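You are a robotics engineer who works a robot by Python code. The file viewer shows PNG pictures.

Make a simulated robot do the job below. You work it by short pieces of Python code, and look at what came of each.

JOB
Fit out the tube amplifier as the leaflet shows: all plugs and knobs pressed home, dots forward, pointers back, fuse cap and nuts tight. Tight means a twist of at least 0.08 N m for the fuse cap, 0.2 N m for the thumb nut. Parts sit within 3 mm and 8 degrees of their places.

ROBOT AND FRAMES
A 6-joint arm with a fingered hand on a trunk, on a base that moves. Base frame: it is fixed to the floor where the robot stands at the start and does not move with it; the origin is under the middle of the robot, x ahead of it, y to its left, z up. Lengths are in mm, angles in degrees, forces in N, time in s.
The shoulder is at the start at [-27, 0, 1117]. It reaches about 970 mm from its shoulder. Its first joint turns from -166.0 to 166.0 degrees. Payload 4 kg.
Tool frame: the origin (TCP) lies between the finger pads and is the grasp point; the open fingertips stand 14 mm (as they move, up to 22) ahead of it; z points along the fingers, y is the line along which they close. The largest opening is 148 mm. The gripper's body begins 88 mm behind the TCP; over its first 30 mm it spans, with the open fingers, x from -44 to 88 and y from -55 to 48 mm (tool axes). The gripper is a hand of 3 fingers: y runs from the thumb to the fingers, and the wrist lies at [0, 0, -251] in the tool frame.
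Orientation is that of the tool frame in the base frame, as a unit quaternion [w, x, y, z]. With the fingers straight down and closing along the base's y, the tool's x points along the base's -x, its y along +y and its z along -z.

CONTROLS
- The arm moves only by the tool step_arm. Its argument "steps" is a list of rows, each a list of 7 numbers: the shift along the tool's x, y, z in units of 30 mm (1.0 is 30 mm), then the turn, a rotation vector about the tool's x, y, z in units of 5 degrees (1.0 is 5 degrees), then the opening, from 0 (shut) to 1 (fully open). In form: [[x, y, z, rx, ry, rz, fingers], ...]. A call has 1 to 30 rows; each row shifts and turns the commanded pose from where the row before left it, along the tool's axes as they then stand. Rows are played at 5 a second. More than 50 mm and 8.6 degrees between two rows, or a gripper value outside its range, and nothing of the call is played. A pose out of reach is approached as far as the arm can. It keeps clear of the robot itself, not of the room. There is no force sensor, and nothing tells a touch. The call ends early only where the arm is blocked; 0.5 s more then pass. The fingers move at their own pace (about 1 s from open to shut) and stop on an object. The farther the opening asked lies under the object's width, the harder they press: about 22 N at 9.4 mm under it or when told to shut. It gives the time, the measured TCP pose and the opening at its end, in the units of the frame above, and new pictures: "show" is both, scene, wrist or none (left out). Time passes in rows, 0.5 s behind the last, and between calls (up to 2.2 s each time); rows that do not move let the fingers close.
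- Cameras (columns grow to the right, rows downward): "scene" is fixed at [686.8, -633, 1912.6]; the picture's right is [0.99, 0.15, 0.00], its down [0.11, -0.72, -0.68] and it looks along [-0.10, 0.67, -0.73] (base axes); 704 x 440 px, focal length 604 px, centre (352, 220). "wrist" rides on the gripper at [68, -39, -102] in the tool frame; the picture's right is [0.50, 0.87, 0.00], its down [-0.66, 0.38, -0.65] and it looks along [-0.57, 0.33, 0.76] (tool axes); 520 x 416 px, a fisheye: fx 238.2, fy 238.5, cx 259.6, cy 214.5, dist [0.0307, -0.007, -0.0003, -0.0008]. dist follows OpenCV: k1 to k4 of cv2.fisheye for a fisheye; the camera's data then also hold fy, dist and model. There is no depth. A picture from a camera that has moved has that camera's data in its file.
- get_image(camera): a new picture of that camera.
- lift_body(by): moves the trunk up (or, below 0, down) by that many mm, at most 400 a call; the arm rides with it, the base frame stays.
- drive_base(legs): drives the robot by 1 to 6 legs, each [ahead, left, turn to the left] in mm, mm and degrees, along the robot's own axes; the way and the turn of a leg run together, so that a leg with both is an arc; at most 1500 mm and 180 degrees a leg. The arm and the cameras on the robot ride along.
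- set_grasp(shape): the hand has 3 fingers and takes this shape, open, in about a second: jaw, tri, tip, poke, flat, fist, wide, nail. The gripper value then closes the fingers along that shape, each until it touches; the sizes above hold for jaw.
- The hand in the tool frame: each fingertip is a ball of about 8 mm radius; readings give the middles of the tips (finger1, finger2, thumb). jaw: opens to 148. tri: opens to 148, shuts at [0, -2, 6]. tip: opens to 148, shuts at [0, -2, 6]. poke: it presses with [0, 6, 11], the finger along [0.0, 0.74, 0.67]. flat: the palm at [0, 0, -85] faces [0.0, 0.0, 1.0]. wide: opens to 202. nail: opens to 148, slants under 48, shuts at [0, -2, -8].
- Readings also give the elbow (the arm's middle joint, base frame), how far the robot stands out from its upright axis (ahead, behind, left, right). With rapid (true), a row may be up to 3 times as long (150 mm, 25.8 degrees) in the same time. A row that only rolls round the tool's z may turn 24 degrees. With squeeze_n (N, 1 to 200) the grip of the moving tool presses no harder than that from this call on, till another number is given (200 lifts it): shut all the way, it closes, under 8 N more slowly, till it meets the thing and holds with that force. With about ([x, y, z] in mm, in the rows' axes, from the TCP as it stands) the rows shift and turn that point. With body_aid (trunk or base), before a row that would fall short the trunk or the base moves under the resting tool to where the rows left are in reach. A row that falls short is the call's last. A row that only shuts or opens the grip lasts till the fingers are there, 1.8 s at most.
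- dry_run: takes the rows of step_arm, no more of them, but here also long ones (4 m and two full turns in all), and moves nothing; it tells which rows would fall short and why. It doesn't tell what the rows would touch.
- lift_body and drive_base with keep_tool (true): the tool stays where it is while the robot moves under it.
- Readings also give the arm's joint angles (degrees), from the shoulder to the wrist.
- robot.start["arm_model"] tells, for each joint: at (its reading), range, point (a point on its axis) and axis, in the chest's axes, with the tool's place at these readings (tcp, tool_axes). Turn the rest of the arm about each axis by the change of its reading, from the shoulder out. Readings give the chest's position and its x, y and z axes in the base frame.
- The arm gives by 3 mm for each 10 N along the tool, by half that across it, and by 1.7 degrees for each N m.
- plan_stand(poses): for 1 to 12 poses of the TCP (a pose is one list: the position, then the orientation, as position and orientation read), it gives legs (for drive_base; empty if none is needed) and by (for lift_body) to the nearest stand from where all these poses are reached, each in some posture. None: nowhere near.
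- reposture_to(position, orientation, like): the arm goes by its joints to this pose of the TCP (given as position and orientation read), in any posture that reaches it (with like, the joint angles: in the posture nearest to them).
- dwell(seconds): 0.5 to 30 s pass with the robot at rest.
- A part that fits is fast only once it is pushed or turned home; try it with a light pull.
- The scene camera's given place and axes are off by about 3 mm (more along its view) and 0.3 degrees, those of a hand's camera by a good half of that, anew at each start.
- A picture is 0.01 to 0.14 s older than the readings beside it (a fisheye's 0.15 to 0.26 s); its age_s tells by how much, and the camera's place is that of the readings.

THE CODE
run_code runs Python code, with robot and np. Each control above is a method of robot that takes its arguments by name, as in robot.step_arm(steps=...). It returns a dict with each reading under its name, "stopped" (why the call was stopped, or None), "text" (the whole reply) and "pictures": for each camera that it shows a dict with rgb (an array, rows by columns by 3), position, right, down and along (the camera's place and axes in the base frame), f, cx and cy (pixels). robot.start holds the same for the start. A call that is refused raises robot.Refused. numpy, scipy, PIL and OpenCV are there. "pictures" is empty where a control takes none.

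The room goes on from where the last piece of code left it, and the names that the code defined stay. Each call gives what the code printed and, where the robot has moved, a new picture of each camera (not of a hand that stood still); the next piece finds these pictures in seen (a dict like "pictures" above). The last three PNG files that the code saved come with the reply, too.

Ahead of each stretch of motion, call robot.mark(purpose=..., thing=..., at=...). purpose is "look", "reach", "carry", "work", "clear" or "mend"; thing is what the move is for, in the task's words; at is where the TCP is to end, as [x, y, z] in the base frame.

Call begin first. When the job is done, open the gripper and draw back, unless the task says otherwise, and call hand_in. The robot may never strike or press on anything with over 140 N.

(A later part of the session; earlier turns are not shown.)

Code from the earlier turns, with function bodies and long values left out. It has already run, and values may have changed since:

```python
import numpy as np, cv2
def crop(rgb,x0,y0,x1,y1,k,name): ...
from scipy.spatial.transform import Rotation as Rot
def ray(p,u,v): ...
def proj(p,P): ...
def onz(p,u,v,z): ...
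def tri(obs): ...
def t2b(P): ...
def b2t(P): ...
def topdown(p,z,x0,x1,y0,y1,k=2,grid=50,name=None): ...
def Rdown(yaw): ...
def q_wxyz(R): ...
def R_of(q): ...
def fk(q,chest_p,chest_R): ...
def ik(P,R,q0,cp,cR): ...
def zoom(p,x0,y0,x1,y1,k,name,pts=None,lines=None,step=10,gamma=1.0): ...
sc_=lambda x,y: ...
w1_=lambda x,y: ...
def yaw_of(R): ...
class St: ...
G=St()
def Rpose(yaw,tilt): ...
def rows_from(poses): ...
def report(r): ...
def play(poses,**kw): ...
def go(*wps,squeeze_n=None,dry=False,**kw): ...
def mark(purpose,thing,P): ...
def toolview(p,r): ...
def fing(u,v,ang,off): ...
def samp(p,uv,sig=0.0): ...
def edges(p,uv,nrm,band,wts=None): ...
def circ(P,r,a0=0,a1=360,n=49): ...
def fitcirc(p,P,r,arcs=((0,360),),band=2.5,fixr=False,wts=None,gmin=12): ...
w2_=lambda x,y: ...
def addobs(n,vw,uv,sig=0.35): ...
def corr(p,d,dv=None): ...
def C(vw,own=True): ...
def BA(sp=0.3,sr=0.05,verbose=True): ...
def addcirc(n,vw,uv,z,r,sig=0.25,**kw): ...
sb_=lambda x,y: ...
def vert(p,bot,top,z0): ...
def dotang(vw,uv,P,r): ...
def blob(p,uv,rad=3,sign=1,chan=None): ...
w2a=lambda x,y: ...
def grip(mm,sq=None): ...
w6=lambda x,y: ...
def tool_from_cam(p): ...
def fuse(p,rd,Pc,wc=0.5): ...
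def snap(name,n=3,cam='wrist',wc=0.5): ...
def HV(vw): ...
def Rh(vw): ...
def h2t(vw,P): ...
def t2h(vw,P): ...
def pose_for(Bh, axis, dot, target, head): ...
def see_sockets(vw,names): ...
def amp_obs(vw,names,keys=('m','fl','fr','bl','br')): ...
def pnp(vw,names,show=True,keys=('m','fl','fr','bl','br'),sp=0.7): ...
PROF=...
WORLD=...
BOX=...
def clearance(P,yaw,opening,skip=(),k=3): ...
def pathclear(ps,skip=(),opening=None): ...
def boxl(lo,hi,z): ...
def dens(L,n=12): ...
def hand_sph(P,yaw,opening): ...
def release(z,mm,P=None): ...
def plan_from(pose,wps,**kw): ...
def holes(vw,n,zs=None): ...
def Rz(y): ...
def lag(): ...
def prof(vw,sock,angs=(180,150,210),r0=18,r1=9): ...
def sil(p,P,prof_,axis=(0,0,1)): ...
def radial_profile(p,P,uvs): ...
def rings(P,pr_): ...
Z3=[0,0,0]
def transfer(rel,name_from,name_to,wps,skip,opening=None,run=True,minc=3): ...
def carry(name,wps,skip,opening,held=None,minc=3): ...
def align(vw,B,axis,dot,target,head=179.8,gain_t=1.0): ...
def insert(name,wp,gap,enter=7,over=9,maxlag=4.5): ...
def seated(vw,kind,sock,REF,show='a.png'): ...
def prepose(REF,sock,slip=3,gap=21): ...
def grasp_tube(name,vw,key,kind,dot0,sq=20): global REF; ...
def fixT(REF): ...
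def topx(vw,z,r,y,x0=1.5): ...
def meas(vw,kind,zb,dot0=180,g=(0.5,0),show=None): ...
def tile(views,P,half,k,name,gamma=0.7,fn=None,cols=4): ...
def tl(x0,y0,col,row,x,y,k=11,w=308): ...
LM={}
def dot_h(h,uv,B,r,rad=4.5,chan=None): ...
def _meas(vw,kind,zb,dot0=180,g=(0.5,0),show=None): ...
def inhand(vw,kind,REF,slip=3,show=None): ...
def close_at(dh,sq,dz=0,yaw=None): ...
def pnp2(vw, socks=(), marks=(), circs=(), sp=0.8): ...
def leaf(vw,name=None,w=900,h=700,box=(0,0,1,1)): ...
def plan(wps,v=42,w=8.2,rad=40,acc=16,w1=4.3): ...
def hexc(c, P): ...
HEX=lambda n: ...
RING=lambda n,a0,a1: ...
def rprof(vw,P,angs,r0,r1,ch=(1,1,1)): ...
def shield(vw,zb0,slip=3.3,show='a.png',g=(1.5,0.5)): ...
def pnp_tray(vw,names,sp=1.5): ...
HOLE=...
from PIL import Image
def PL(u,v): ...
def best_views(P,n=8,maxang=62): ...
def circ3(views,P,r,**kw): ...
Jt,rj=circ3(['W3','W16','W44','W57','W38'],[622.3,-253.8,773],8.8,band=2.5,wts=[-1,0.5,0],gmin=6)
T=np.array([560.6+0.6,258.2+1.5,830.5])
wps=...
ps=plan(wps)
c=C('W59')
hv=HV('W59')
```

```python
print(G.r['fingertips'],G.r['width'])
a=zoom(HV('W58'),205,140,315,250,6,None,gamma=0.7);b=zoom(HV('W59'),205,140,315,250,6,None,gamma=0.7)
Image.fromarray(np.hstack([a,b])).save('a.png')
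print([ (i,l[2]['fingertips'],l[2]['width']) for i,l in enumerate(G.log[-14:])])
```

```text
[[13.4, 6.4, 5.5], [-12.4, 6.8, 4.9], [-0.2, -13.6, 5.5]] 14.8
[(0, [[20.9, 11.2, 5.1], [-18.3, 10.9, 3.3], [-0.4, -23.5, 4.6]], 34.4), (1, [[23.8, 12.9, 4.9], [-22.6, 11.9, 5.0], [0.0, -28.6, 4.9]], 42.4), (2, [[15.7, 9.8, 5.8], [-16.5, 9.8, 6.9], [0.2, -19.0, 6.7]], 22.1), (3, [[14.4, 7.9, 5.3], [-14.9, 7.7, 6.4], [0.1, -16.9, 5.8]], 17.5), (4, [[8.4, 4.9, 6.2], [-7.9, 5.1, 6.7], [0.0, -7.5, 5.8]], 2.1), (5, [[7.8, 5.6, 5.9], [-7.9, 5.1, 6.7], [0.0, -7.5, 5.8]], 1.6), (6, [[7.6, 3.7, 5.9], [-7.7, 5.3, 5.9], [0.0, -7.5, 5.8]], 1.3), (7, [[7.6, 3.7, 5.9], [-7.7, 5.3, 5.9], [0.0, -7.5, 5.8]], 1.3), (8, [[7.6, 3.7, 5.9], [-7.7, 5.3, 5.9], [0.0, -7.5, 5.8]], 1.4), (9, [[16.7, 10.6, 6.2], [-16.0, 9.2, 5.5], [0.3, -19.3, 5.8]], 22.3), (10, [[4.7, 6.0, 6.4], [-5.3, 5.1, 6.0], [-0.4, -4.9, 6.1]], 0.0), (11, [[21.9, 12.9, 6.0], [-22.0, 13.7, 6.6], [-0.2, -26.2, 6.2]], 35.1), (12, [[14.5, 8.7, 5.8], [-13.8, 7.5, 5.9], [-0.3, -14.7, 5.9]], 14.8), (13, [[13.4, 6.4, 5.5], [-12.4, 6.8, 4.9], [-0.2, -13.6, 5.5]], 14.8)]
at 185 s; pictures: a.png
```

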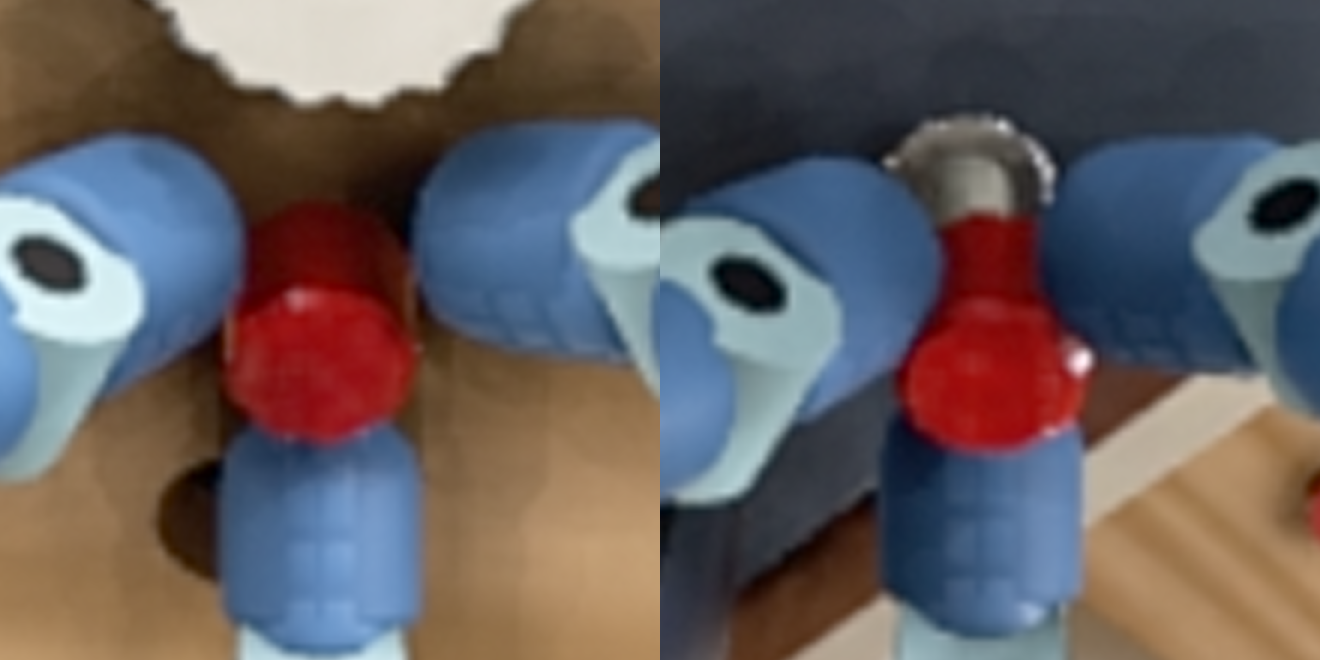

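```python
c=C('W59')
pnp2('W59',circs=[HEX('hL'),RING('sYL',60,200)],sp=1.0)
c=C('W59');hv=HV('W59')
Q,rr,res,n=fitcirc(c,LM['lampb'],9.3,arcs=((135,290),),band=3,wts=[-1,-1,-1],gmin=15,fixr=True);print('bezel',Q,rr,res,n)
Q2,rr,res,n=fitcirc(c,LM['lampb'],9.3,arcs=((135,290),),band=3,wts=[-1,-1,-1],gmin=15);print('bezel free',Q2,rr,res,n)
for zt in (0,1,2):
    Qt,rr,res,n=fitcirc(hv,[0,1,zt],8.7,band=2.5,wts=[-1,0.5,0],gmin=6)
    Qb,rb,res,n=fitcirc(hv,[0,1,zt-15.1],8.7,arcs=((160,200),),band=3,wts=[-1,1,1],gmin=6,fixr=True)
    print(zt,Qt,rr,Qb,n)
Qt,rr,res,n=fitcirc(hv,[0,1,1],8.7,band=2.5,wts=[-1,0.5,0],gmin=6)
zoom(c,225,140,295,225,11,'a.png',gamma=0.7,lines=[circ(Q,9.3),circ(Q,5),circ([*Q[:2],805],5),h2t('W59',circ(Qt,8.7)),h2t('W59',circ(Qt-[0,0,15.1],8.7))])
print('jewel bottom',h2t('W59',Qt-[0,0,15.1]),LM['lamp'],LM['lampb'])
```

```text
pnp W59 res px [0.04, 0.06] hand [559.8 258.9 829.7] -cmd [-1.4 -0.8 -0.8]
bezel [560.7 257.5 797.4] 9.3 0.12897168652309574 26
bezel free [560.7 257.5 797.4] 9.286654032737827 0.11887152814185738 26
0 [0.5 1.1 0. ] 8.677869691314811 [  0.6   0.1 -15.1] 7
1 [-0.3  1.1  1. ] 8.596970978795886 [  0.    0.1 -14.1] 7
2 [-0.9  1.1  2. ] 8.436521454457113 [ -0.6   0.1 -13.1] 7
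jewel bottom [558.8 259.4 815.6] [560.5 258.7 807.9] [560.6 257.9 797.4]
at 185 s; pictures: a.png
```

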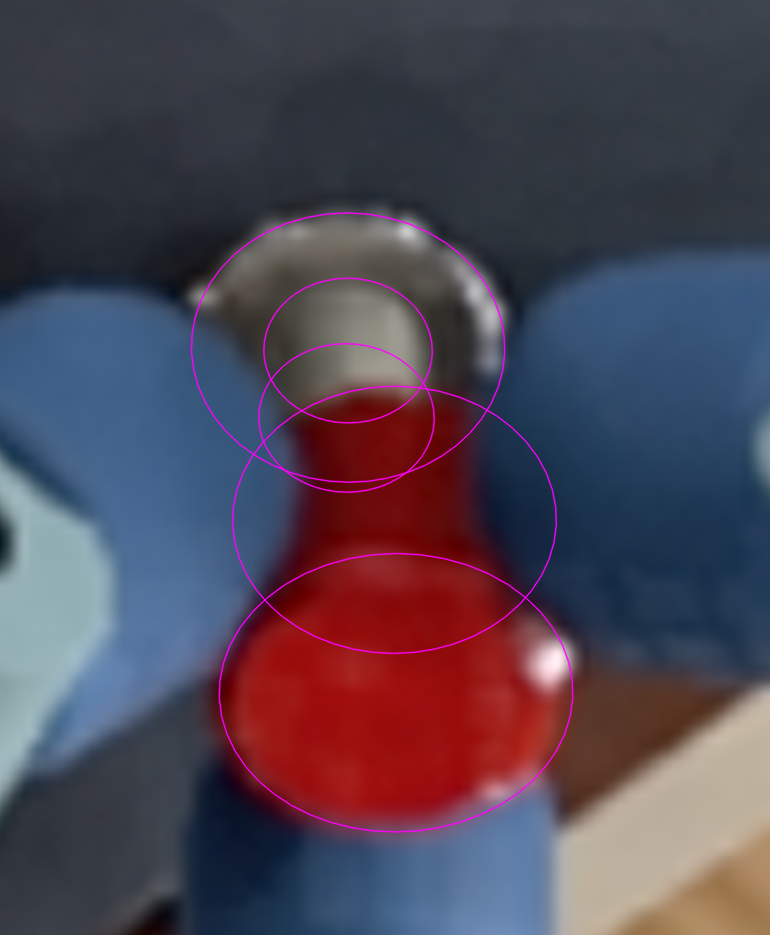

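```python
z0=G.P[2];P1=G.P+[1.7,-1.5,-4]
mark('work','red jewel',[*P1[:2],z0-18.2-6])
go(dict(P=P1,v=6,rad=1),dict(z=z0-13,v=5),squeeze_n=22)
L=lag();print('lag',L)
if L[2]<4.0:
    go(dict(z=z0-18.2-6,v=6))
w=snap('W60',wc=0);print(G.r['fingertips'])
pnp2('W60',circs=[HEX('hL'),RING('sYL',60,200)],sp=1.0)
c=C('W60');hv=HV('W60')
Qt,rr,res,n=fitcirc(c,[560.65,257.7,812.5],8.7,band=2.5,wts=[-1,0.5,0],gmin=6);print(Qt,rr)
zoom(c,225,150,295,235,11,'a.png',gamma=0.7,lines=[circ([560.65,257.7,797.4],9.3),circ([560.65,257.7,812.5],8.7)])
```

```text
t 185.9 cmd [562.9 258.2 817.5] 45.0 | meas [562.2 257.1 817.2] 45.36 tilt [-0.05, -0.22] | err [-0.7 -1.1 -0.3] w 15.3 J [-45.3, 44.7, 0.0, 94.0, -10.0, 36.1, -52.4] 
lag [-1.7 -1.5  0.2]
t 186.6 cmd [562.9 258.2 806.3] 45.0 | meas [563.3 258.4 811.7] 45.21 tilt [0.04, -0.36] | err [0.4 0.2 5.4] w 15.5 J [-45.2, 45.3, 0.0, 93.8, -10.1, 35.4, -52.3] 
W60 meas-cmd [-0.9 -0.8  6. ]
[[13.4, 6.4, 5.5], [-12.2, 6.2, 4.8], [-0.3, -11.9, 4.5]]
pnp W60 res px [0.09, 0.13] hand [561. 257. 810.] -cmd [-1.9 -1.2  3.7]
[560.3 258.3 812.5] 8.303215114144052
at 187 s; pictures: scene, wrist, a.png
```

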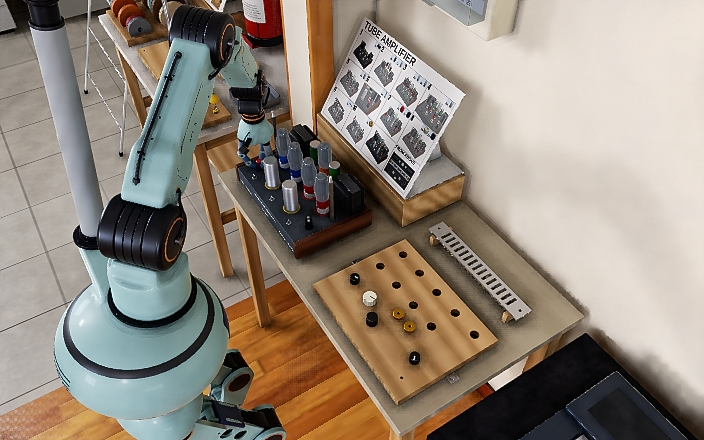

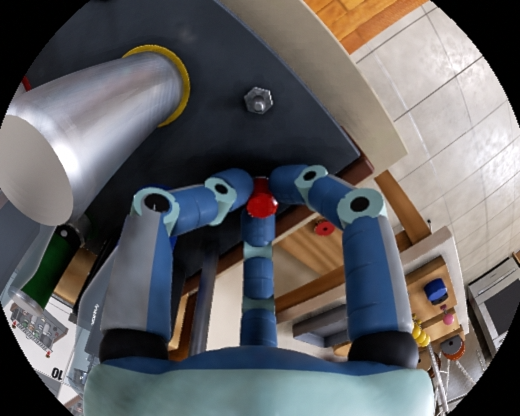

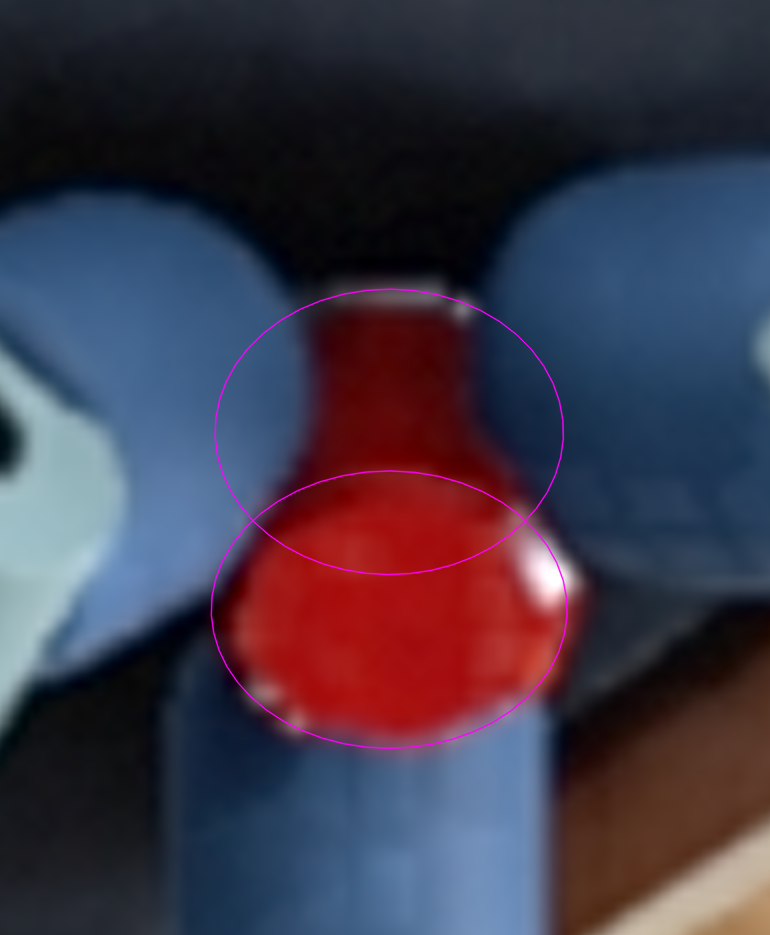

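```python
mark('work','red jewel',[*G.P[:2],816])
go(dict(z=802.8,v=6))
go(dict(z=816,v=6),squeeze_n=4)
w=snap('W61',wc=0);print(G.r['fingertips'])
pnp2('W61',circs=[HEX('hL'),RING('sYL',60,200)],sp=1.0)
c=C('W61');hv=HV('W61')
Qt,rr,res,n=fitcirc(c,[560.65,257.7,812.5],8.7,band=2.5,wts=[-1,0.5,0],gmin=6);print(Qt,rr)
zoom(c,225,150,295,235,11,'a.png',gamma=0.7,lines=[circ([560.65,257.7,797.4],9.3),circ([560.65,257.7,812.5],8.7)])
```

```text
t 187.0 cmd [562.9 258.2 802.8] 45.0 | meas [562.8 257.  810.7] 45.21 tilt [0.26, -0.41] | err [-0.1 -1.2  7.9] w 16.2 J [-45.2, 45.4, 0.0, 93.8, -10.1, 35.3, -52.3] 
t 188.1 cmd [562.9 258.2 816. ] 45.0 | meas [561.7 257.5 815.8] 45.36 tilt [-0.05, -0.22] | err [-1.2 -0.7 -0.2] w 15.3 J [-45.2, 45.0, 0.0, 93.9, -10.1, 35.8, -52.4] 
W61 meas-cmd [-1.8 -1.  -0.4]
[[13.6, 7.5, 4.9], [-12.3, 5.6, 6.1], [-1.0, -13.5, 5.1]]
pnp W61 res px [0.12, 0.14] hand [561.  256.9 812.3] -cmd [-1.9 -1.3 -3.7]
[560.6 257.9 812.5] 8.605124187619742
at 188 s; pictures: scene, wrist, a.png
```

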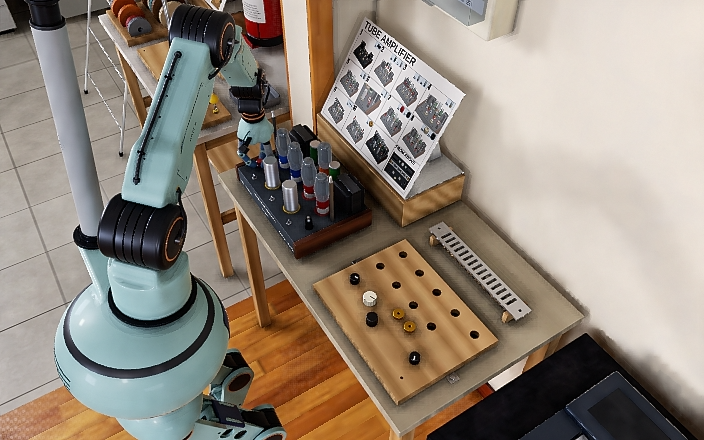

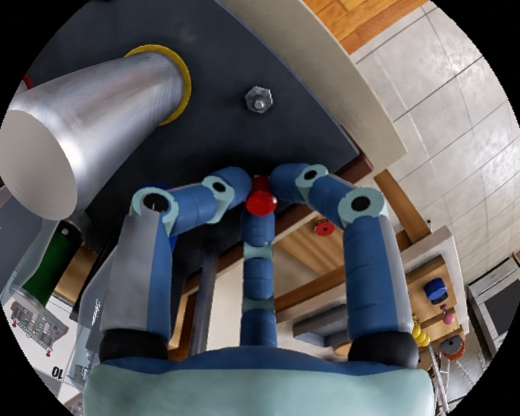

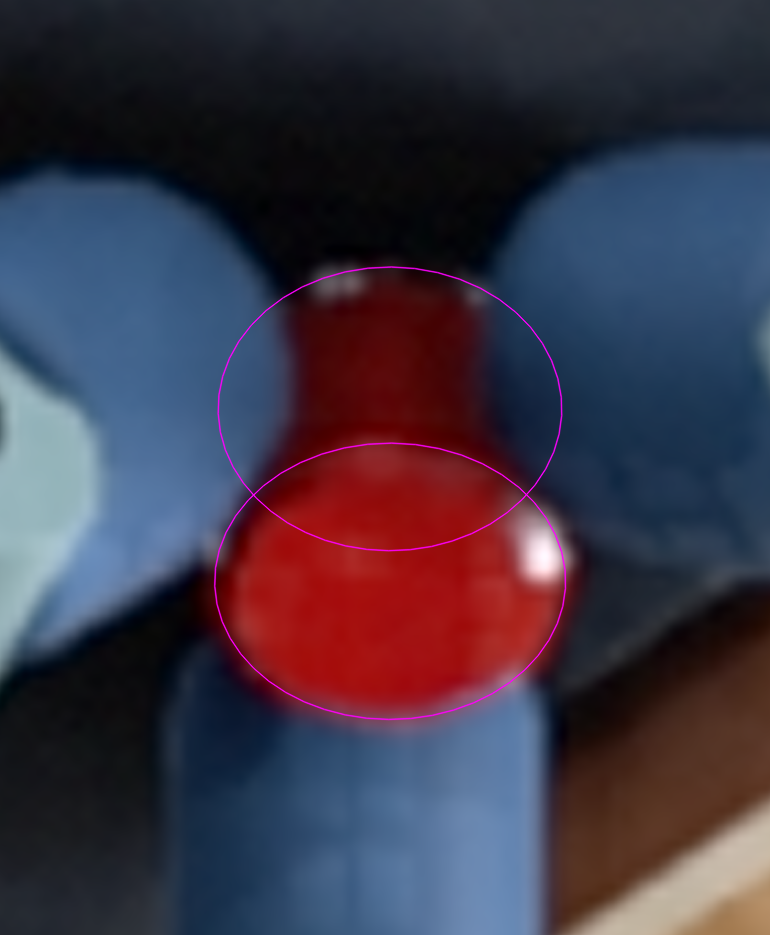

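```python
WORLD.pop('lamp',None);WORLD['jewelP']=('jewel',np.array([560.6,257.8,797.]))
Ct,rc=circ3(['W57','W58','W13','W47','W32'],[550.7,-311,782],12.3,band=2.5,gmin=6)
tile(['W57','W58','W13','W47'],[*Ct[:2],770],44,4.4,'cp.png',gamma=0.5,cols=4,fn=[circ(Ct,12.7),circ([*Ct[:2],757.4],12.7)])
def hand_sph_t(P,yaw,opening,tilt):
    S=hand_sph(np.zeros(3),yaw,opening);S[:,:3]=Rot.from_rotvec(tilt).apply(S[:,:3])+P;return S
def clear_t(P,yaw,opening,tilt,skip=(),k=2):
    S=hand_sph_t(np.asarray(P,float),yaw,opening,tilt);out=[]
    for n,(kind,Q) in WORLD.items():
        if n in skip or np.hypot(*(Q[:2]-P[:2]))>200: continue
        pr_=np.array(PROF[kind],float);zz=np.linspace(0,pr_[-1,0],40);rr=np.interp(zz,pr_[:,0],pr_[:,1])
        dr=np.maximum(np.hypot(S[:,0]-Q[0],S[:,1]-Q[1])[:,None]-rr,0);d=np.hypot(dr,(S[:,2]-Q[2])[:,None]-zz).min(1)-S[:,3];out.append((round(float(d.min()),1),n))
    for n,(lo,hi) in BOX.items():
        if n in skip: continue
        d=np.linalg.norm(np.maximum(np.maximum(np.array(lo)-S[:,:3],S[:,:3]-np.array(hi)),0),axis=1)-S[:,3];out.append((round(float(d.min()),1),n))
    return sorted(out)[:k]
FHP=np.array([560.5,-15,838.])
for yw in range(-100,121,5):
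    print(yw,clear_t(FHP,yw,23,Z3,('fh','fuseT'),2),clear_t(FHP,yw,32,Z3,('fh','fuseT'),1))
```

```text
centre [ 550.7 -311.4  781.4] r [13.  13.  12.2 13.  13.2] res [0.4, 0.2, 0.6, 1.4, 1.4]
-100 [(-7.5, 'redB'), (8.7, 'postR')] [(-8.8, 'redB')]
-95 [(-8.7, 'redB'), (8.7, 'postR')] [(-9.0, 'redB')]
-90 [(-8.8, 'redB'), (8.7, 'postR')] [(-9.3, 'redB')]
-85 [(-8.5, 'redB'), (8.7, 'postR')] [(-8.9, 'redB')]
-80 [(-7.0, 'redB'), (8.7, 'postR')] [(-8.8, 'redB')]
-75 [(-4.3, 'redB'), (8.7, 'postR')] [(-6.3, 'redB')]
-70 [(-0.9, 'redB'), (8.7, 'postR')] [(-2.7, 'redB')]
-65 [(2.6, 'redB'), (8.7, 'postR')] [(1.2, 'redB')]
-60 [(6.3, 'redB'), (8.7, 'postR')] [(5.3, 'redB')]
-55 [(8.7, 'postR'), (10.2, 'redB')] [(8.7, 'postR')]
-50 [(8.7, 'postR'), (14.2, 'redB')] [(8.7, 'postR')]
-45 [(8.7, 'postR'), (12.2, 'shB')] [(8.7, 'postR')]
-40 [(8.7, 'postR'), (9.8, 'shB')] [(6.9, 'shB')]
-35 [(8.0, 'shB'), (8.7, 'postR')] [(4.9, 'shB')]
-30 [(6.8, 'postR'), (7.1, 'shB')] [(3.8, 'shB')]
-25 [(3.0, 'postR'), (7.0, 'shB')] [(1.3, 'postR')]
-20 [(-0.2, 'postR'), (7.8, 'shB')] [(-2.6, 'postR')]
-15 [(-2.3, 'postR'), (9.5, 'shB')] [(-5.4, 'postR')]
-10 [(-2.7, 'postR'), (11.8, 'shB')] [(-6.0, 'postR')]
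-5 [(-1.3, 'postR'), (9.3, 'redB')] [(-4.1, 'postR')]
0 [(1.4, 'postR'), (5.4, 'redB')] [(-0.5, 'postR')]
5 [(1.8, 'redB'), (5.0, 'postR')] [(0.2, 'redB')]
10 [(-1.7, 'redB'), (8.7, 'postR')] [(-3.5, 'redB')]
15 [(-5.0, 'redB'), (8.7, 'postR')] [(-7.1, 'redB')]
20 [(-7.5, 'redB'), (8.7, 'postR')] [(-8.8, 'redB')]
25 [(-8.7, 'redB'), (8.7, 'postR')] [(-9.0, 'redB')]
30 [(-8.8, 'redB'), (8.7, 'postR')] [(-9.3, 'redB')]
35 [(-8.5, 'redB'), (8.7, 'postR')] [(-8.9, 'redB')]
40 [(-7.0, 'redB'), (8.7, 'postR')] [(-8.8, 'redB')]
45 [(-4.3, 'redB'), (8.7, 'postR')] [(-6.3, 'redB')]
50 [(-0.9, 'redB'), (8.7, 'postR')] [(-2.7, 'redB')]
55 [(2.6, 'redB'), (8.7, 'postR')] [(1.2, 'redB')]
60 [(6.3, 'redB'), (8.7, 'postR')] [(5.3, 'redB')]
65 [(8.7, 'postR'), (10.2, 'redB')] [(8.7, 'postR')]
70 [(8.7, 'postR'), (14.2, 'redB')] [(8.7, 'postR')]
75 [(8.7, 'postR'), (12.2, 'shB')] [(8.7, 'postR')]
80 [(8.7, 'postR'), (9.8, 'shB')] [(6.9, 'shB')]
85 [(8.0, 'shB'), (8.7, 'postR')] [(4.9, 'shB')]
90 [(6.8, 'postR'), (7.1, 'shB')] [(3.8, 'shB')]
95 [(3.0, 'postR'), (7.0, 'shB')] [(1.3, 'postR')]
100 [(-0.2, 'postR'), (7.8, 'shB')] [(-2.6, 'postR')]
105 [(-2.3, 'postR'), (9.5, 'shB')] [(-5.4, 'postR')]
110 [(-2.7, 'postR'), (11.8, 'shB')] [(-6.0, 'postR')]
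115 [(-1.3, 'postR'), (9.3, 'redB')] [(-4.1, 'postR')]
120 [(1.4, 'postR'), (5.4, 'redB')] [(-0.5, 'postR')]
at 188 s; pictures: cp.png
```

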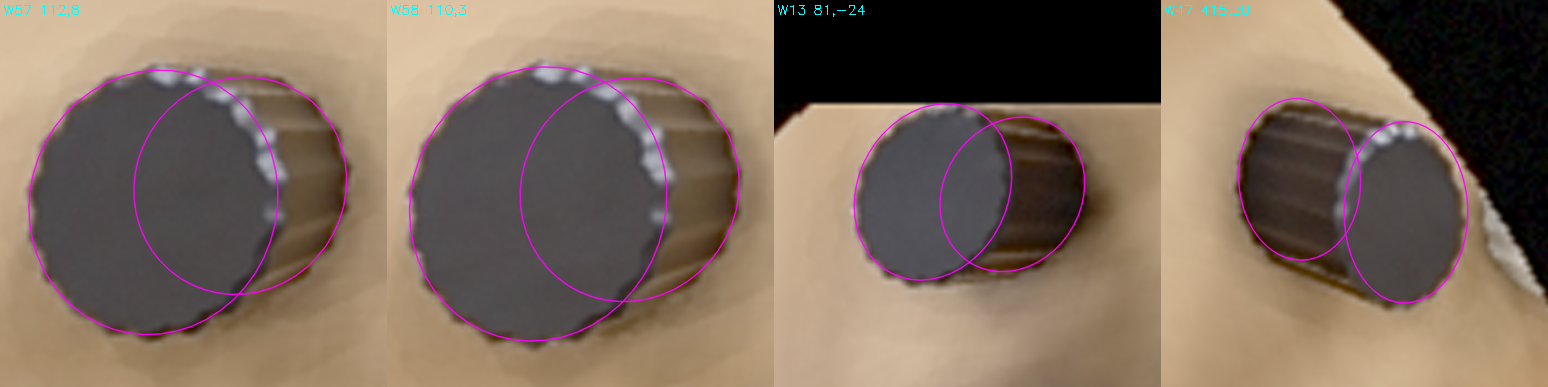

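```python
for j in robot.start['arm_model']['joints'] if isinstance(robot.start['arm_model'],dict) and 'joints' in robot.start['arm_model'] else [robot.start['arm_model']]: print(j)
def tilt_pose(Cb,yaw,al,be):
    # hand leans by al (deg) toward hand heading be; ball centre plane middle at Cb
    h=np.radians(yaw+be);tv=np.radians(al)*np.array([-np.sin(h),np.cos(h),0])
    return Cb+Rot.from_rotvec(tv).apply([0,0,5.7]),yaw,tv
def best_range(al,be,zb,m=5):
    ys=np.arange(-130,131,4.);cl=[]
    for y in ys:
        P,_,tv=tilt_pose(np.array([560.5,-15,zb]),y,al,be)
        cl.append(min(clear_t(P,y,23,tv,('fh','fuseT'),1)[0][0],clear_t(P,y,33,tv,('fh','fuseT'),1)[0][0]))
    ok=np.array(cl)>=m;best=(0,0,0);i=0
    while i<len(ys):
        if ok[i]:
            j=i
            while j+1<len(ys) and ok[j+1]: j+=1
            best=max(best,(ys[j]-ys[i],ys[i],ys[j]));i=j
        i+=1
    return best
for al in (10,14,18,22):
    print(al,[(be,)+tuple(int(x) for x in best_range(al,be,832-20.5*np.sin(np.radians(al)))) for be in (150,160,170,180,190,200,210)])
```

```text
{'at': [30.71, 10.46, 0.0, 113.64, 5.44, 49.08, -124.03], 'range': [[-164.0, 164.0], [-84.0, 118.0], [0.0, 0.0], [2.0, 147.0], [-164.0, 164.0], [-115.0, 115.0], [-172.0, 172.0]], 'point': [[30.0, 0.0, -167.5], [30.0, 0.0, 0.0], [47.5, -10.4, 110.5], [120.6, -53.8, 361.3], [217.7, -111.5, 330.7], [385.0, -210.8, 199.0], [394.8, -210.8, 129.7]], 'axis': [[0.0, 0.0, -1.0], [0.5107, 0.8598, 0.0], [0.0, 0.0, 0.0], [0.5107, 0.8598, 0.0], [0.7119, -0.4228, -0.5607], [0.554, 0.8288, 0.0784], [0.1402, 0.0, -0.9901]], 'slides': [False, False, False, False, False, False, False], 'tcp': [420.1, -210.8, -49.2], 'tool_axes': [[-0.9901, 0.0, -0.1402], [0.0, 1.0, 0.0], [0.1402, 0.0, -0.9901]]}
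10 [(150, 48, 50, 98), (160, 44, 54, 98), (170, 40, 54, 94), (180, 40, 54, 94), (190, 28, 58, 86), (200, 16, -66, -50), (210, 16, -66, -50)]
14 [(150, 56, 46, 102), (160, 52, 46, 98), (170, 48, 50, 98), (180, 44, 50, 94), (190, 32, 54, 86), (200, 32, -22, 10), (210, 16, -26, -10)]
18 [(150, 64, 38, 102), (160, 64, 38, 102), (170, 64, 38, 102), (180, 60, 38, 98), (190, 44, -22, 22), (200, 44, -22, 22), (210, 48, -26, 22)]
22 [(150, 80, 26, 106), (160, 120, -14, 106), (170, 116, -14, 102), (180, 116, -18, 98), (190, 112, -22, 90), (200, 108, -26, 82), (210, 60, -30, 30)]
at 188 s; pictures: none, as the robot has not moved
```

```python
def fixed_pose(Cb,yaw,al,h):
    h=np.radians(h);tv=np.radians(al)*np.array([-np.sin(h),np.cos(h),0])
    return Cb+Rot.from_rotvec(tv).apply([0,0,5.7]),yaw,tv
def rng_fixed(al,h,zb,m=4,op=31):
    ys=np.arange(-110,30,2.);cl=[]
    for y in ys:
        P,_,tv=fixed_pose(np.array([560.5,-15,zb]),y,al,h)
        cl.append(min(clear_t(P,y,23,tv,('fh','fuseT'),1)[0][0],clear_t(P,y,op,tv,('fh','fuseT'),1)[0][0]))
    ok=np.array(cl)>=m;i=int(np.argmin(abs(ys+46)))
    if not ok[i]: return None
    a=b=i
    while a>0 and ok[a-1]: a-=1
    while b<len(ys)-1 and ok[b+1]: b+=1
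    return int(ys[a]),int(ys[b])
for zb in (831,835):
  for al in (0,3,5,7,9):
    print(zb,al,[(h,rng_fixed(al,h,zb)) for h in (170,190,205,220)])
```

```text
831 0 [(170, (-60, -30)), (190, (-60, -30)), (205, (-60, -30)), (220, (-60, -30))]
831 3 [(170, (-64, -36)), (190, (-64, -26)), (205, (-64, -26)), (220, (-62, -26))]
831 5 [(170, (-66, -38)), (190, (-66, -24)), (205, (-66, -24)), (220, (-64, -24))]
831 7 [(170, (-68, -40)), (190, (-68, -22)), (205, (-68, -22)), (220, (-66, -22))]
831 9 [(170, (-70, -42)), (190, (-70, -18)), (205, (-70, -18)), (220, (-68, -18))]
835 0 [(170, (-62, -28)), (190, (-62, -28)), (205, (-62, -28)), (220, (-62, -28))]
835 3 [(170, (-64, -26)), (190, (-64, -26)), (205, (-64, -26)), (220, (-64, -26))]
835 5 [(170, (-66, -34)), (190, (-66, -24)), (205, (-66, -24)), (220, (-66, -24))]
835 7 [(170, (-68, -36)), (190, (-70, -22)), (205, (-68, -22)), (220, (-68, -22))]
835 9 [(170, (-72, -40)), (190, (-72, -18)), (205, (-72, -18)), (220, (-70, -18))]
at 188 s; pictures: none, as the robot has not moved
```

```python
WORLD['cap']=('cap',np.array([550.7,-311.4,759.5]))
tgt=np.array([550.7+0.4,-311.4+1.2,783])
rel=release(815,26)
wps=[dict(P=[561,258,868],rad=18),dict(P=[535,245,908],rad=30),dict(P=[528,30,908],yaw=10,rad=60),dict(P=[535,-150,900],yaw=-15,open=42,rad=60),dict(P=[*tgt[:2],860],yaw=-28,rad=35),dict(P=[*tgt[:2],812],v=22),dict(P=tgt,v=12)]
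ps=transfer(rel,'red jewel','fuse cap',wps,('jewelP','cap','tray'),run=False)
for p in ps: print(np.round(p[0]),round(p[1]),round(p[3]*148),clearance(p[0],p[1],p[3]*148,('tray','jewelP','cap'),1))
```

```text
25 rows, clearance (10.4, 'nutA', [551.0, -310.0, 783.0])
NOT RUN
[562. 258. 829.] 45 26 [(6.5, 'postL')]
[561. 258. 859.] 45 26 [(11.0, 'postL')]
[544. 248. 894.] 45 26 [(27.7, 'shA')]
[534. 213. 908.] 40 26 [(18.4, 'shA')]
[533. 171. 908.] 33 26 [(17.0, 'shA')]
[531. 130. 908.] 26 26 [(22.0, 'shA')]
[530.  91. 908.] 20 26 [(19.5, 'shB')]
[529.  56. 908.] 14 26 [(16.8, 'shB')]
[529.  23. 907.] 9 28 [(26.3, 'shB')]
[530.  -7. 906.] 5 29 [(33.6, 'postR')]
[531. -35. 905.] 1 32 [(24.9, 'postR')]
[532. -62. 904.] -3 34 [(38.7, 'postR')]
[533. -89. 903.] -7 37 [(62.9, 'postR')]
[ 534. -115.  901.] -10 39 [(85.3, 'postR')]
[ 535. -142.  898.] -13 40 [(101.1, 'postR')]
[ 537. -169.  894.] -16 41 [(104.5, 'bkA')]
[ 540. -196.  888.] -19 42 [(98.6, 'bkA')]
[ 543. -225.  881.] -21 42 [(93.7, 'cream')]
[ 546. -256.  874.] -24 42 [(85.6, 'cream')]
[ 549. -288.  865.] -26 42 [(78.1, 'cream')]
[ 551. -309.  844.] -28 42 [(58.6, 'cream')]
[ 551. -310.  823.] -28 42 [(38.9, 'cream')]
[ 551. -310.  806.] -28 42 [(24.5, 'cream')]
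[ 551. -310.  793.] -28 42 [(15.7, 'cream')]
[ 551. -310.  783.] -28 42 [(10.4, 'nutA')]
at 188 s; pictures: none, as the robot has not moved
```

```python
mark('clear','red jewel',rel[-1][0]);play(rel,squeeze_n=15);mark('reach','fuse cap',tgt);play(ps)
w=snap('W62');c=C('W62')
print({k:np.round(proj(c,t2b(v))).tolist() for k,v in HOLE.items()})
```

```text
t 189.2 cmd [562.9 258.2 815. ] 45.0 | meas [560.9 257.3 814.2] 45.36 tilt [-0.05, -0.22] | err [-2.  -0.9 -0.8] w 25.4 J [-45.3, 44.9, 0.0, 94.0, -10.1, 35.8, -52.3] 
t 194.6 cmd [ 551.1 -310.2  783. ] -28.0 | meas [ 553.  -311.1  782.6] -27.78 tilt [0.1, 0.24] | err [ 1.9 -0.9 -0.4] w 41.9 J [25.3, 37.2, 0.0, 120.4, 12.9, 15.7, -70.0] 
W62 meas-cmd [ 1.2 -1.8  0.2]
{'f0': [439.0, 220.0], 'f1': [371.0, 248.0], 'f2': [300.0, 272.0], 'f3': [237.0, 290.0], 'f4': [187.0, 302.0], 'b0': [434.0, 261.0], 'b1': [379.0, 283.0], 'b2': [321.0, 302.0], 'b3': [267.0, 316.0], 'b4': [221.0, 325.0]}
at 195 s; pictures: scene, wrist
```

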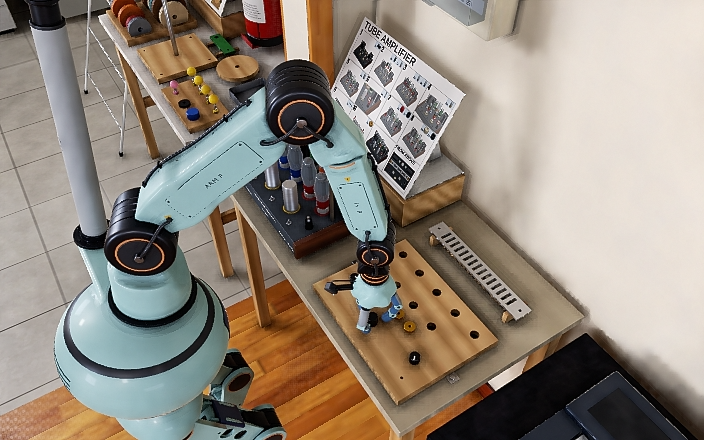

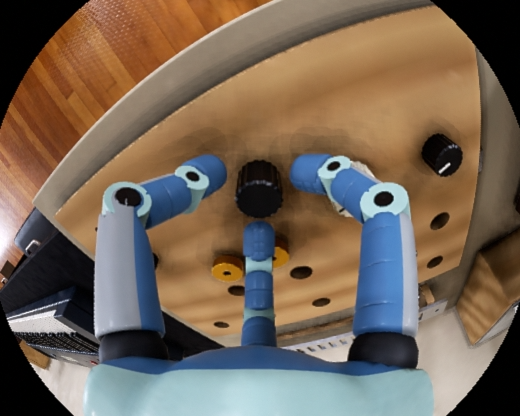

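```python
pnp_tray('W62',['f0','f2','b0','b2','b4'])
c=C('W62');print(t2h('W62',Ct))
Qt,rr,res,n=fitcirc(c,Ct,12.7,arcs=((-130,70),),band=2.5,wts=[1,1,1],gmin=10);print(Qt,rr,res,n,t2h('W62',Qt))
Qb,rb,res,n=fitcirc(c,[*Ct[:2],757.4],12.7,arcs=((80,225),),band=2.5,wts=[1,1,1],gmin=10,fixr=True);print(Qb,rb,res,n,t2h('W62',Qb))
zoom(c,215,140,305,235,9,'a.png',gamma=0.5,lines=[circ(Ct,12.7),circ([*Ct[:2],757.4],12.7)])
```

```text
pnp W62 res px [0.18, 0.07, 0.04, 0.21, 0.16] hand [ 551.6 -311.6  782.5] -cmd [ 0.5 -1.4 -0.5]
[-0.8 -0.3 -1.2]
[ 550.8 -311.2  781.4] 12.700884031951931 0.26081930592232516 34 [-0.8  0.  -1.2]
[ 550.8 -311.6  757.4] 12.7 0.2768522959957028 25 [ -0.6  -0.3 -25.1]
at 195 s; pictures: a.png
```

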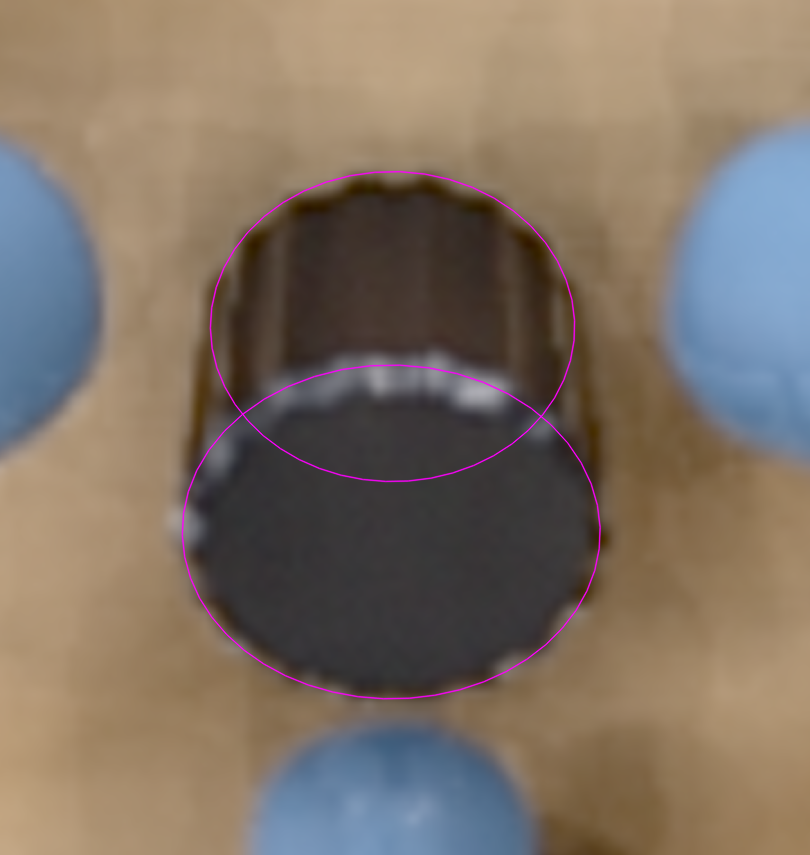

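```python
mark('reach','fuse cap',G.P+[-0.7,0,-1.5])
close_at((-0.7,-0.4),12,dz=-1.5)
assert 20<G.r['width']<28
WORLD.pop('cap',None)
T=np.array([560.5+0.6,-15+1.7,862])
wps=[dict(z=825,rad=30),dict(P=[545,-130,878],rad=60),dict(P=[554,-30,878],yaw=-30,v=25,rad=20),dict(P=[*T[:2],872],v=14,rad=6),dict(P=T,v=10)]
ps=plan(wps)
for p in ps: print(np.round(p[0]),round(p[1]),clearance(p[0],p[1],24,('tray',),2))
carry('fuse cap',wps,('tray',),24,held=(13,24))
w=snap('W63');c=C('W63')
zoom(c,205,110,315,235,7,'a.png',gamma=0.5,lines=[circ(LM['fh'],9.0),circ([560.5,-15,793],9.5)])
```

```text
t 196.1 cmd [ 550.3 -310.2  781.5] -28.0 | meas [ 551.3 -311.1  782.4] -27.78 tilt [0.09, 0.07] | err [ 1.  -0.9  0.9] w 23.5 J [25.3, 37.3, 0.0, 120.6, 13.2, 15.4, -70.2] 
tips [[16.0, 8.7, 4.8], [-16.3, 8.8, 4.5], [-0.8, -18.1, 5.0]]
[ 550. -310.  796.] -28 [(22.3, 'cream'), (25.9, 'nutA')]
[ 550. -302.  823.] -28 [(39.7, 'cream'), (48.2, 'nutA')]
[ 549. -269.  837.] -28 [(49.4, 'cream'), (68.8, 'bkA')]
[ 548. -238.  846.] -28 [(58.2, 'cream'), (63.2, 'bkA')]
[ 547. -209.  855.] -28 [(67.1, 'bkA'), (72.0, 'cream')]
[ 547. -180.  863.] -28 [(73.4, 'bkA'), (92.1, 'cream')]
[ 546. -155.  870.] -28 [(82.3, 'bkA'), (94.3, 'postR')]
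[ 547. -132.  874.] -28 [(78.8, 'postR'), (86.9, 'fuseT')]
[ 547. -111.  876.] -28 [(63.9, 'postR'), (72.2, 'fuseT')]
[549. -92. 878.] -29 [(50.5, 'postR'), (59.3, 'fuseT')]
[550. -75. 878.] -29 [(40.3, 'postR'), (46.5, 'fuseT')]
[552. -57. 878.] -29 [(32.0, 'postR'), (36.3, 'fuseT')]
[553. -40. 878.] -30 [(27.3, 'postR'), (31.2, 'fuseT')]
[556. -26. 876.] -30 [(17.2, 'postR'), (29.8, 'fuseT')]
[561. -15. 871.] -30 [(6.4, 'postR'), (21.2, 'shB')]
[561. -13. 862.] -30 [(5.2, 'postR'), (15.8, 'shB')]
16 rows, clearance (5.2, 'postR', [561.0, -13.0, 862.0])
held clearance (np.float64(4.0), 'fuseT')
t 199.7 cmd [561.1 -13.3 862. ] -30.0 | meas [561.  -13.9 862.9] -29.86 tilt [0.23, -0.1] | err [-0.1 -0.6  0.9] w 23.1 J [-17.0, 24.0, 0.0, 125.2, -5.6, 23.1, -8.4] 
W63 meas-cmd [ 0.2 -1.5  0.6]
at 200 s; pictures: scene, wrist, a.png
```

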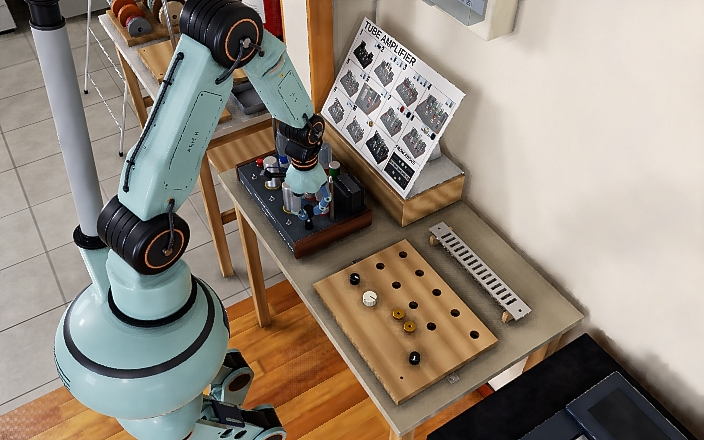

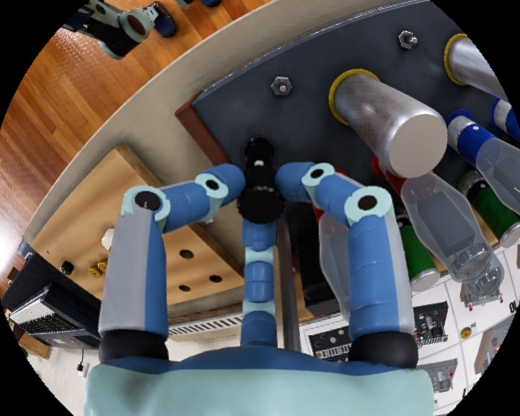

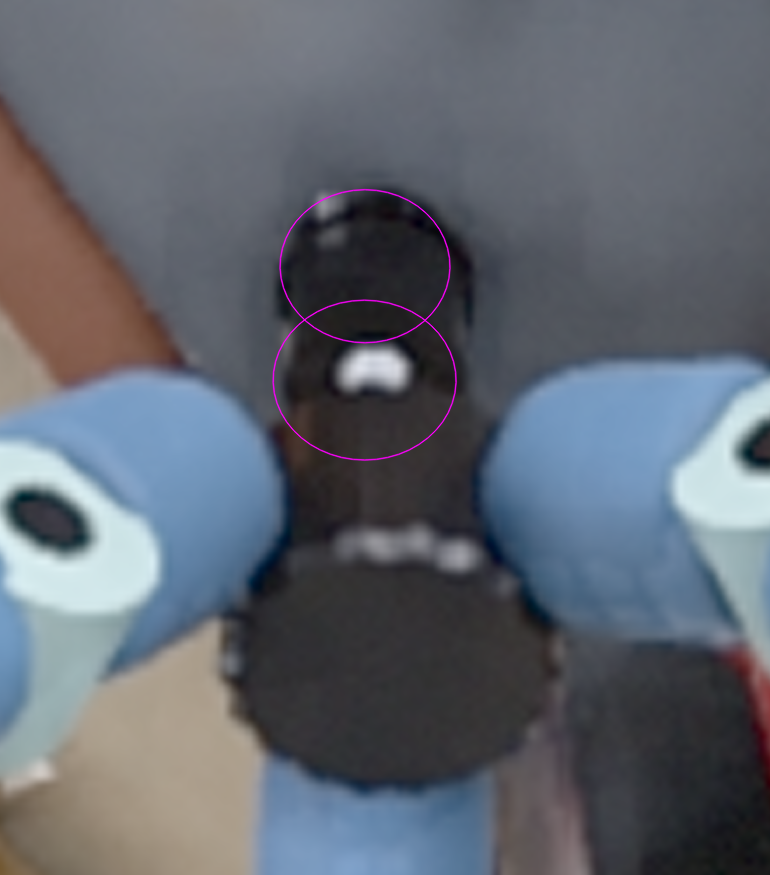

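```python
pnp2('W63',circs=[HEX('hR'),HEX('hM'),RING('sYR',160,270)],sp=1.0)
c=C('W63');hv=HV('W63')
for zt in (0,1,2,3):
    Qt,rr,res,n=fitcirc(hv,[0,0.8,zt],12.7,arcs=((-100,100),),band=2.5,wts=[1,1,1],gmin=10)
    Qf,_,res,n=fitcirc(hv,[0,0.8,zt],12.7,arcs=((-100,100),),band=2.5,wts=[1,1,1],gmin=10,fixr=True)
    vb=110+383/7
    Qb=b2t(onz(hv,205+375/7,vb,zt-24))
    print(zt,Qt,round(rr,2),Qf,'bottom near edge',Qb)
print('fuse near edge',b2t(onz(c,205+374/7,110+343/7,819.7)))
Qf,_,res,n=fitcirc(hv,[0,0.8,2],12.7,arcs=((-100,100),),band=2.5,wts=[1,1,1],gmin=10,fixr=True)
a=zoom(c,225,128,295,228,9,None,gamma=0.45,lines=[circ(LM['fh'],9.0),circ(LM['fh'],3.2),circ([560.5,-15,793],10.3),h2t('W63',circ(Qf,12.7)),h2t('W63',circ(Qf-[0,0,24],12.7))])
b=zoom(c,225,128,295,228,9,None,gamma=0.4)
Image.fromarray(np.hstack([a,b])).save('a.png')
print(h2t('W63',Qf),h2t('W63',Qf-[0,0,24]))
```

```text
pnp W63 res px [0.39, 0.07, 0.24] hand [560.3 -15.4 860.7] -cmd [-0.8 -2.1 -1.3]
0 [2.1 0.9 0. ] 13.35 [2.8 1.2 0. ] bottom near edge [-10.2  -0.2 -24. ]
1 [1.2 0.9 1. ] 13.22 [1.9 1.  1. ] bottom near edge [-10.8  -0.2 -23. ]
2 [0.4 0.9 2. ] 13.08 [0.9 1.  2. ] bottom near edge [-11.4  -0.2 -22. ]
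3 [-0.4  0.9  3. ] 12.95 [-0.  1.  3.] bottom near edge [-11.9  -0.2 -21. ]
fuse near edge [555.6 -13.  819.7]
[561.6 -15.  862.7] [561.6 -14.9 838.7]
at 200 s; pictures: a.png
```

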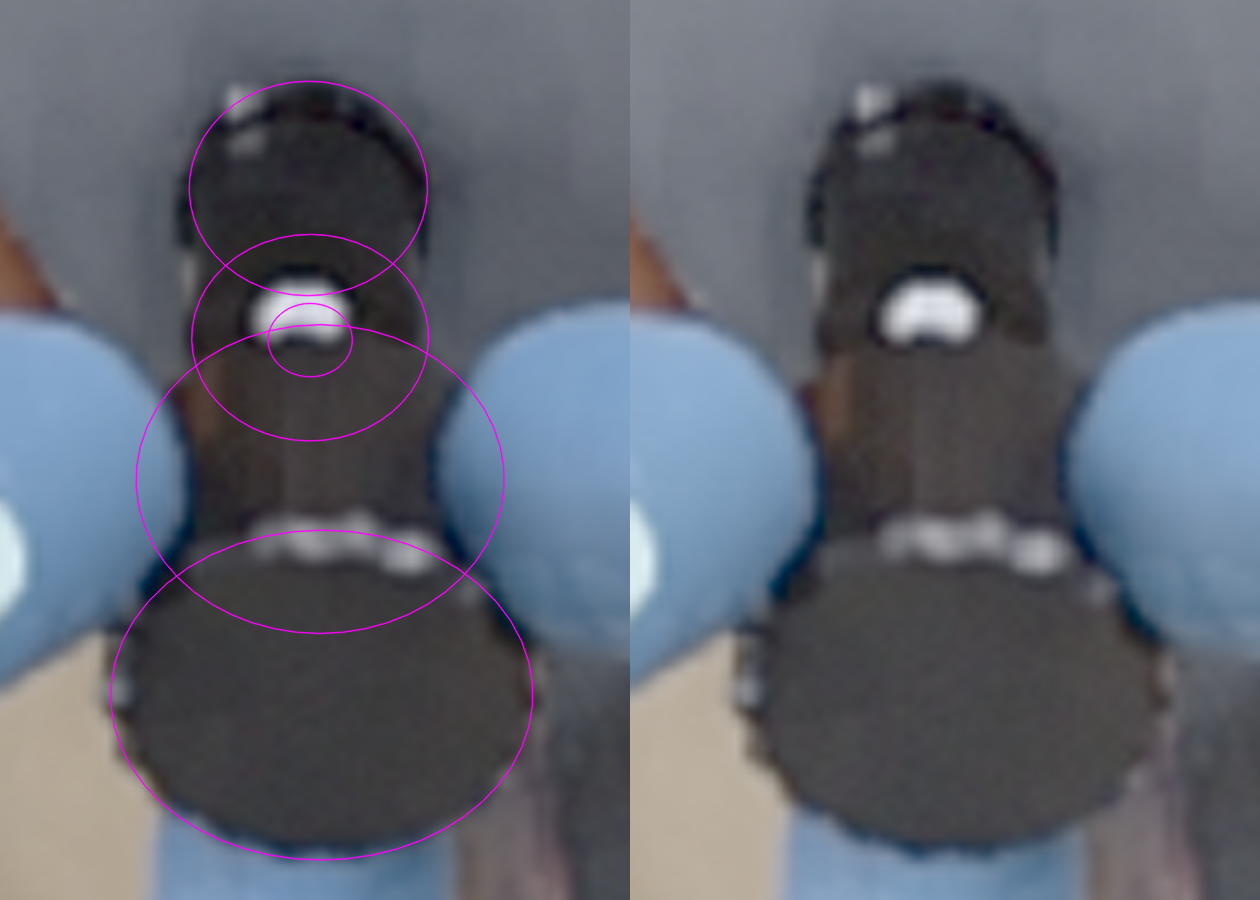

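```python
B=np.array([0.2,0.9,-21.2]);Bt=h2t('W63',B);FH2=np.array([560.3,-15.3]);d=FH2-Bt[:2];print(Bt,d)
z1=G.P[2]-(Bt[2]-816.0)
mark('carry','fuse cap',[*(G.P[:2]+d),z1])
go(dict(P=G.P+[*d,-4],v=7,rad=1),dict(z=z1+7,v=7),dict(z=z1,v=3.5))
w=snap('W64',wc=0)
pnp2('W64',circs=[HEX('hR'),HEX('hM'),RING('sYR',160,270)],sp=1.2)
hv=HV('W64');c=C('W64')
Qf,_,res,n=fitcirc(hv,[0,0.8,3],12.7,arcs=((-100,100),),band=2.5,wts=[1,1,1],gmin=10,fixr=True);print(Qf,h2t('W64',Qf))
a=zoom(c,225,140,295,235,9,None,gamma=0.45,lines=[circ([*FH2,793],10.3),h2t('W64',circ(Qf,12.7)),h2t('W64',circ(Qf-[0,0,24],12.7))])
b=zoom(c,225,140,295,235,9,None,gamma=0.4)
Image.fromarray(np.hstack([a,b])).save('a.png')
```

```text
[561.  -14.6 839.5] [-0.7 -0.7]
t 201.2 cmd [560.4 -14.  838.5] -30.0 | meas [560.5 -14.5 839.9] -29.86 tilt [0.16, -0.02] | err [ 0.1 -0.5  1.4] w 23.1 J [-16.7, 27.1, 0.0, 125.3, -6.3, 19.9, -8.0] 
W64 meas-cmd [-0.2 -1.7  1.4]
pnp W64 res px [0.2, 0.22, 0.29] hand [559.2 -15.9 837.3] -cmd [-1.3 -2.  -1.2]
[-0.6  1.4  3. ] [559.3 -14.4 840.3]
at 201 s; pictures: scene, wrist, a.png
```

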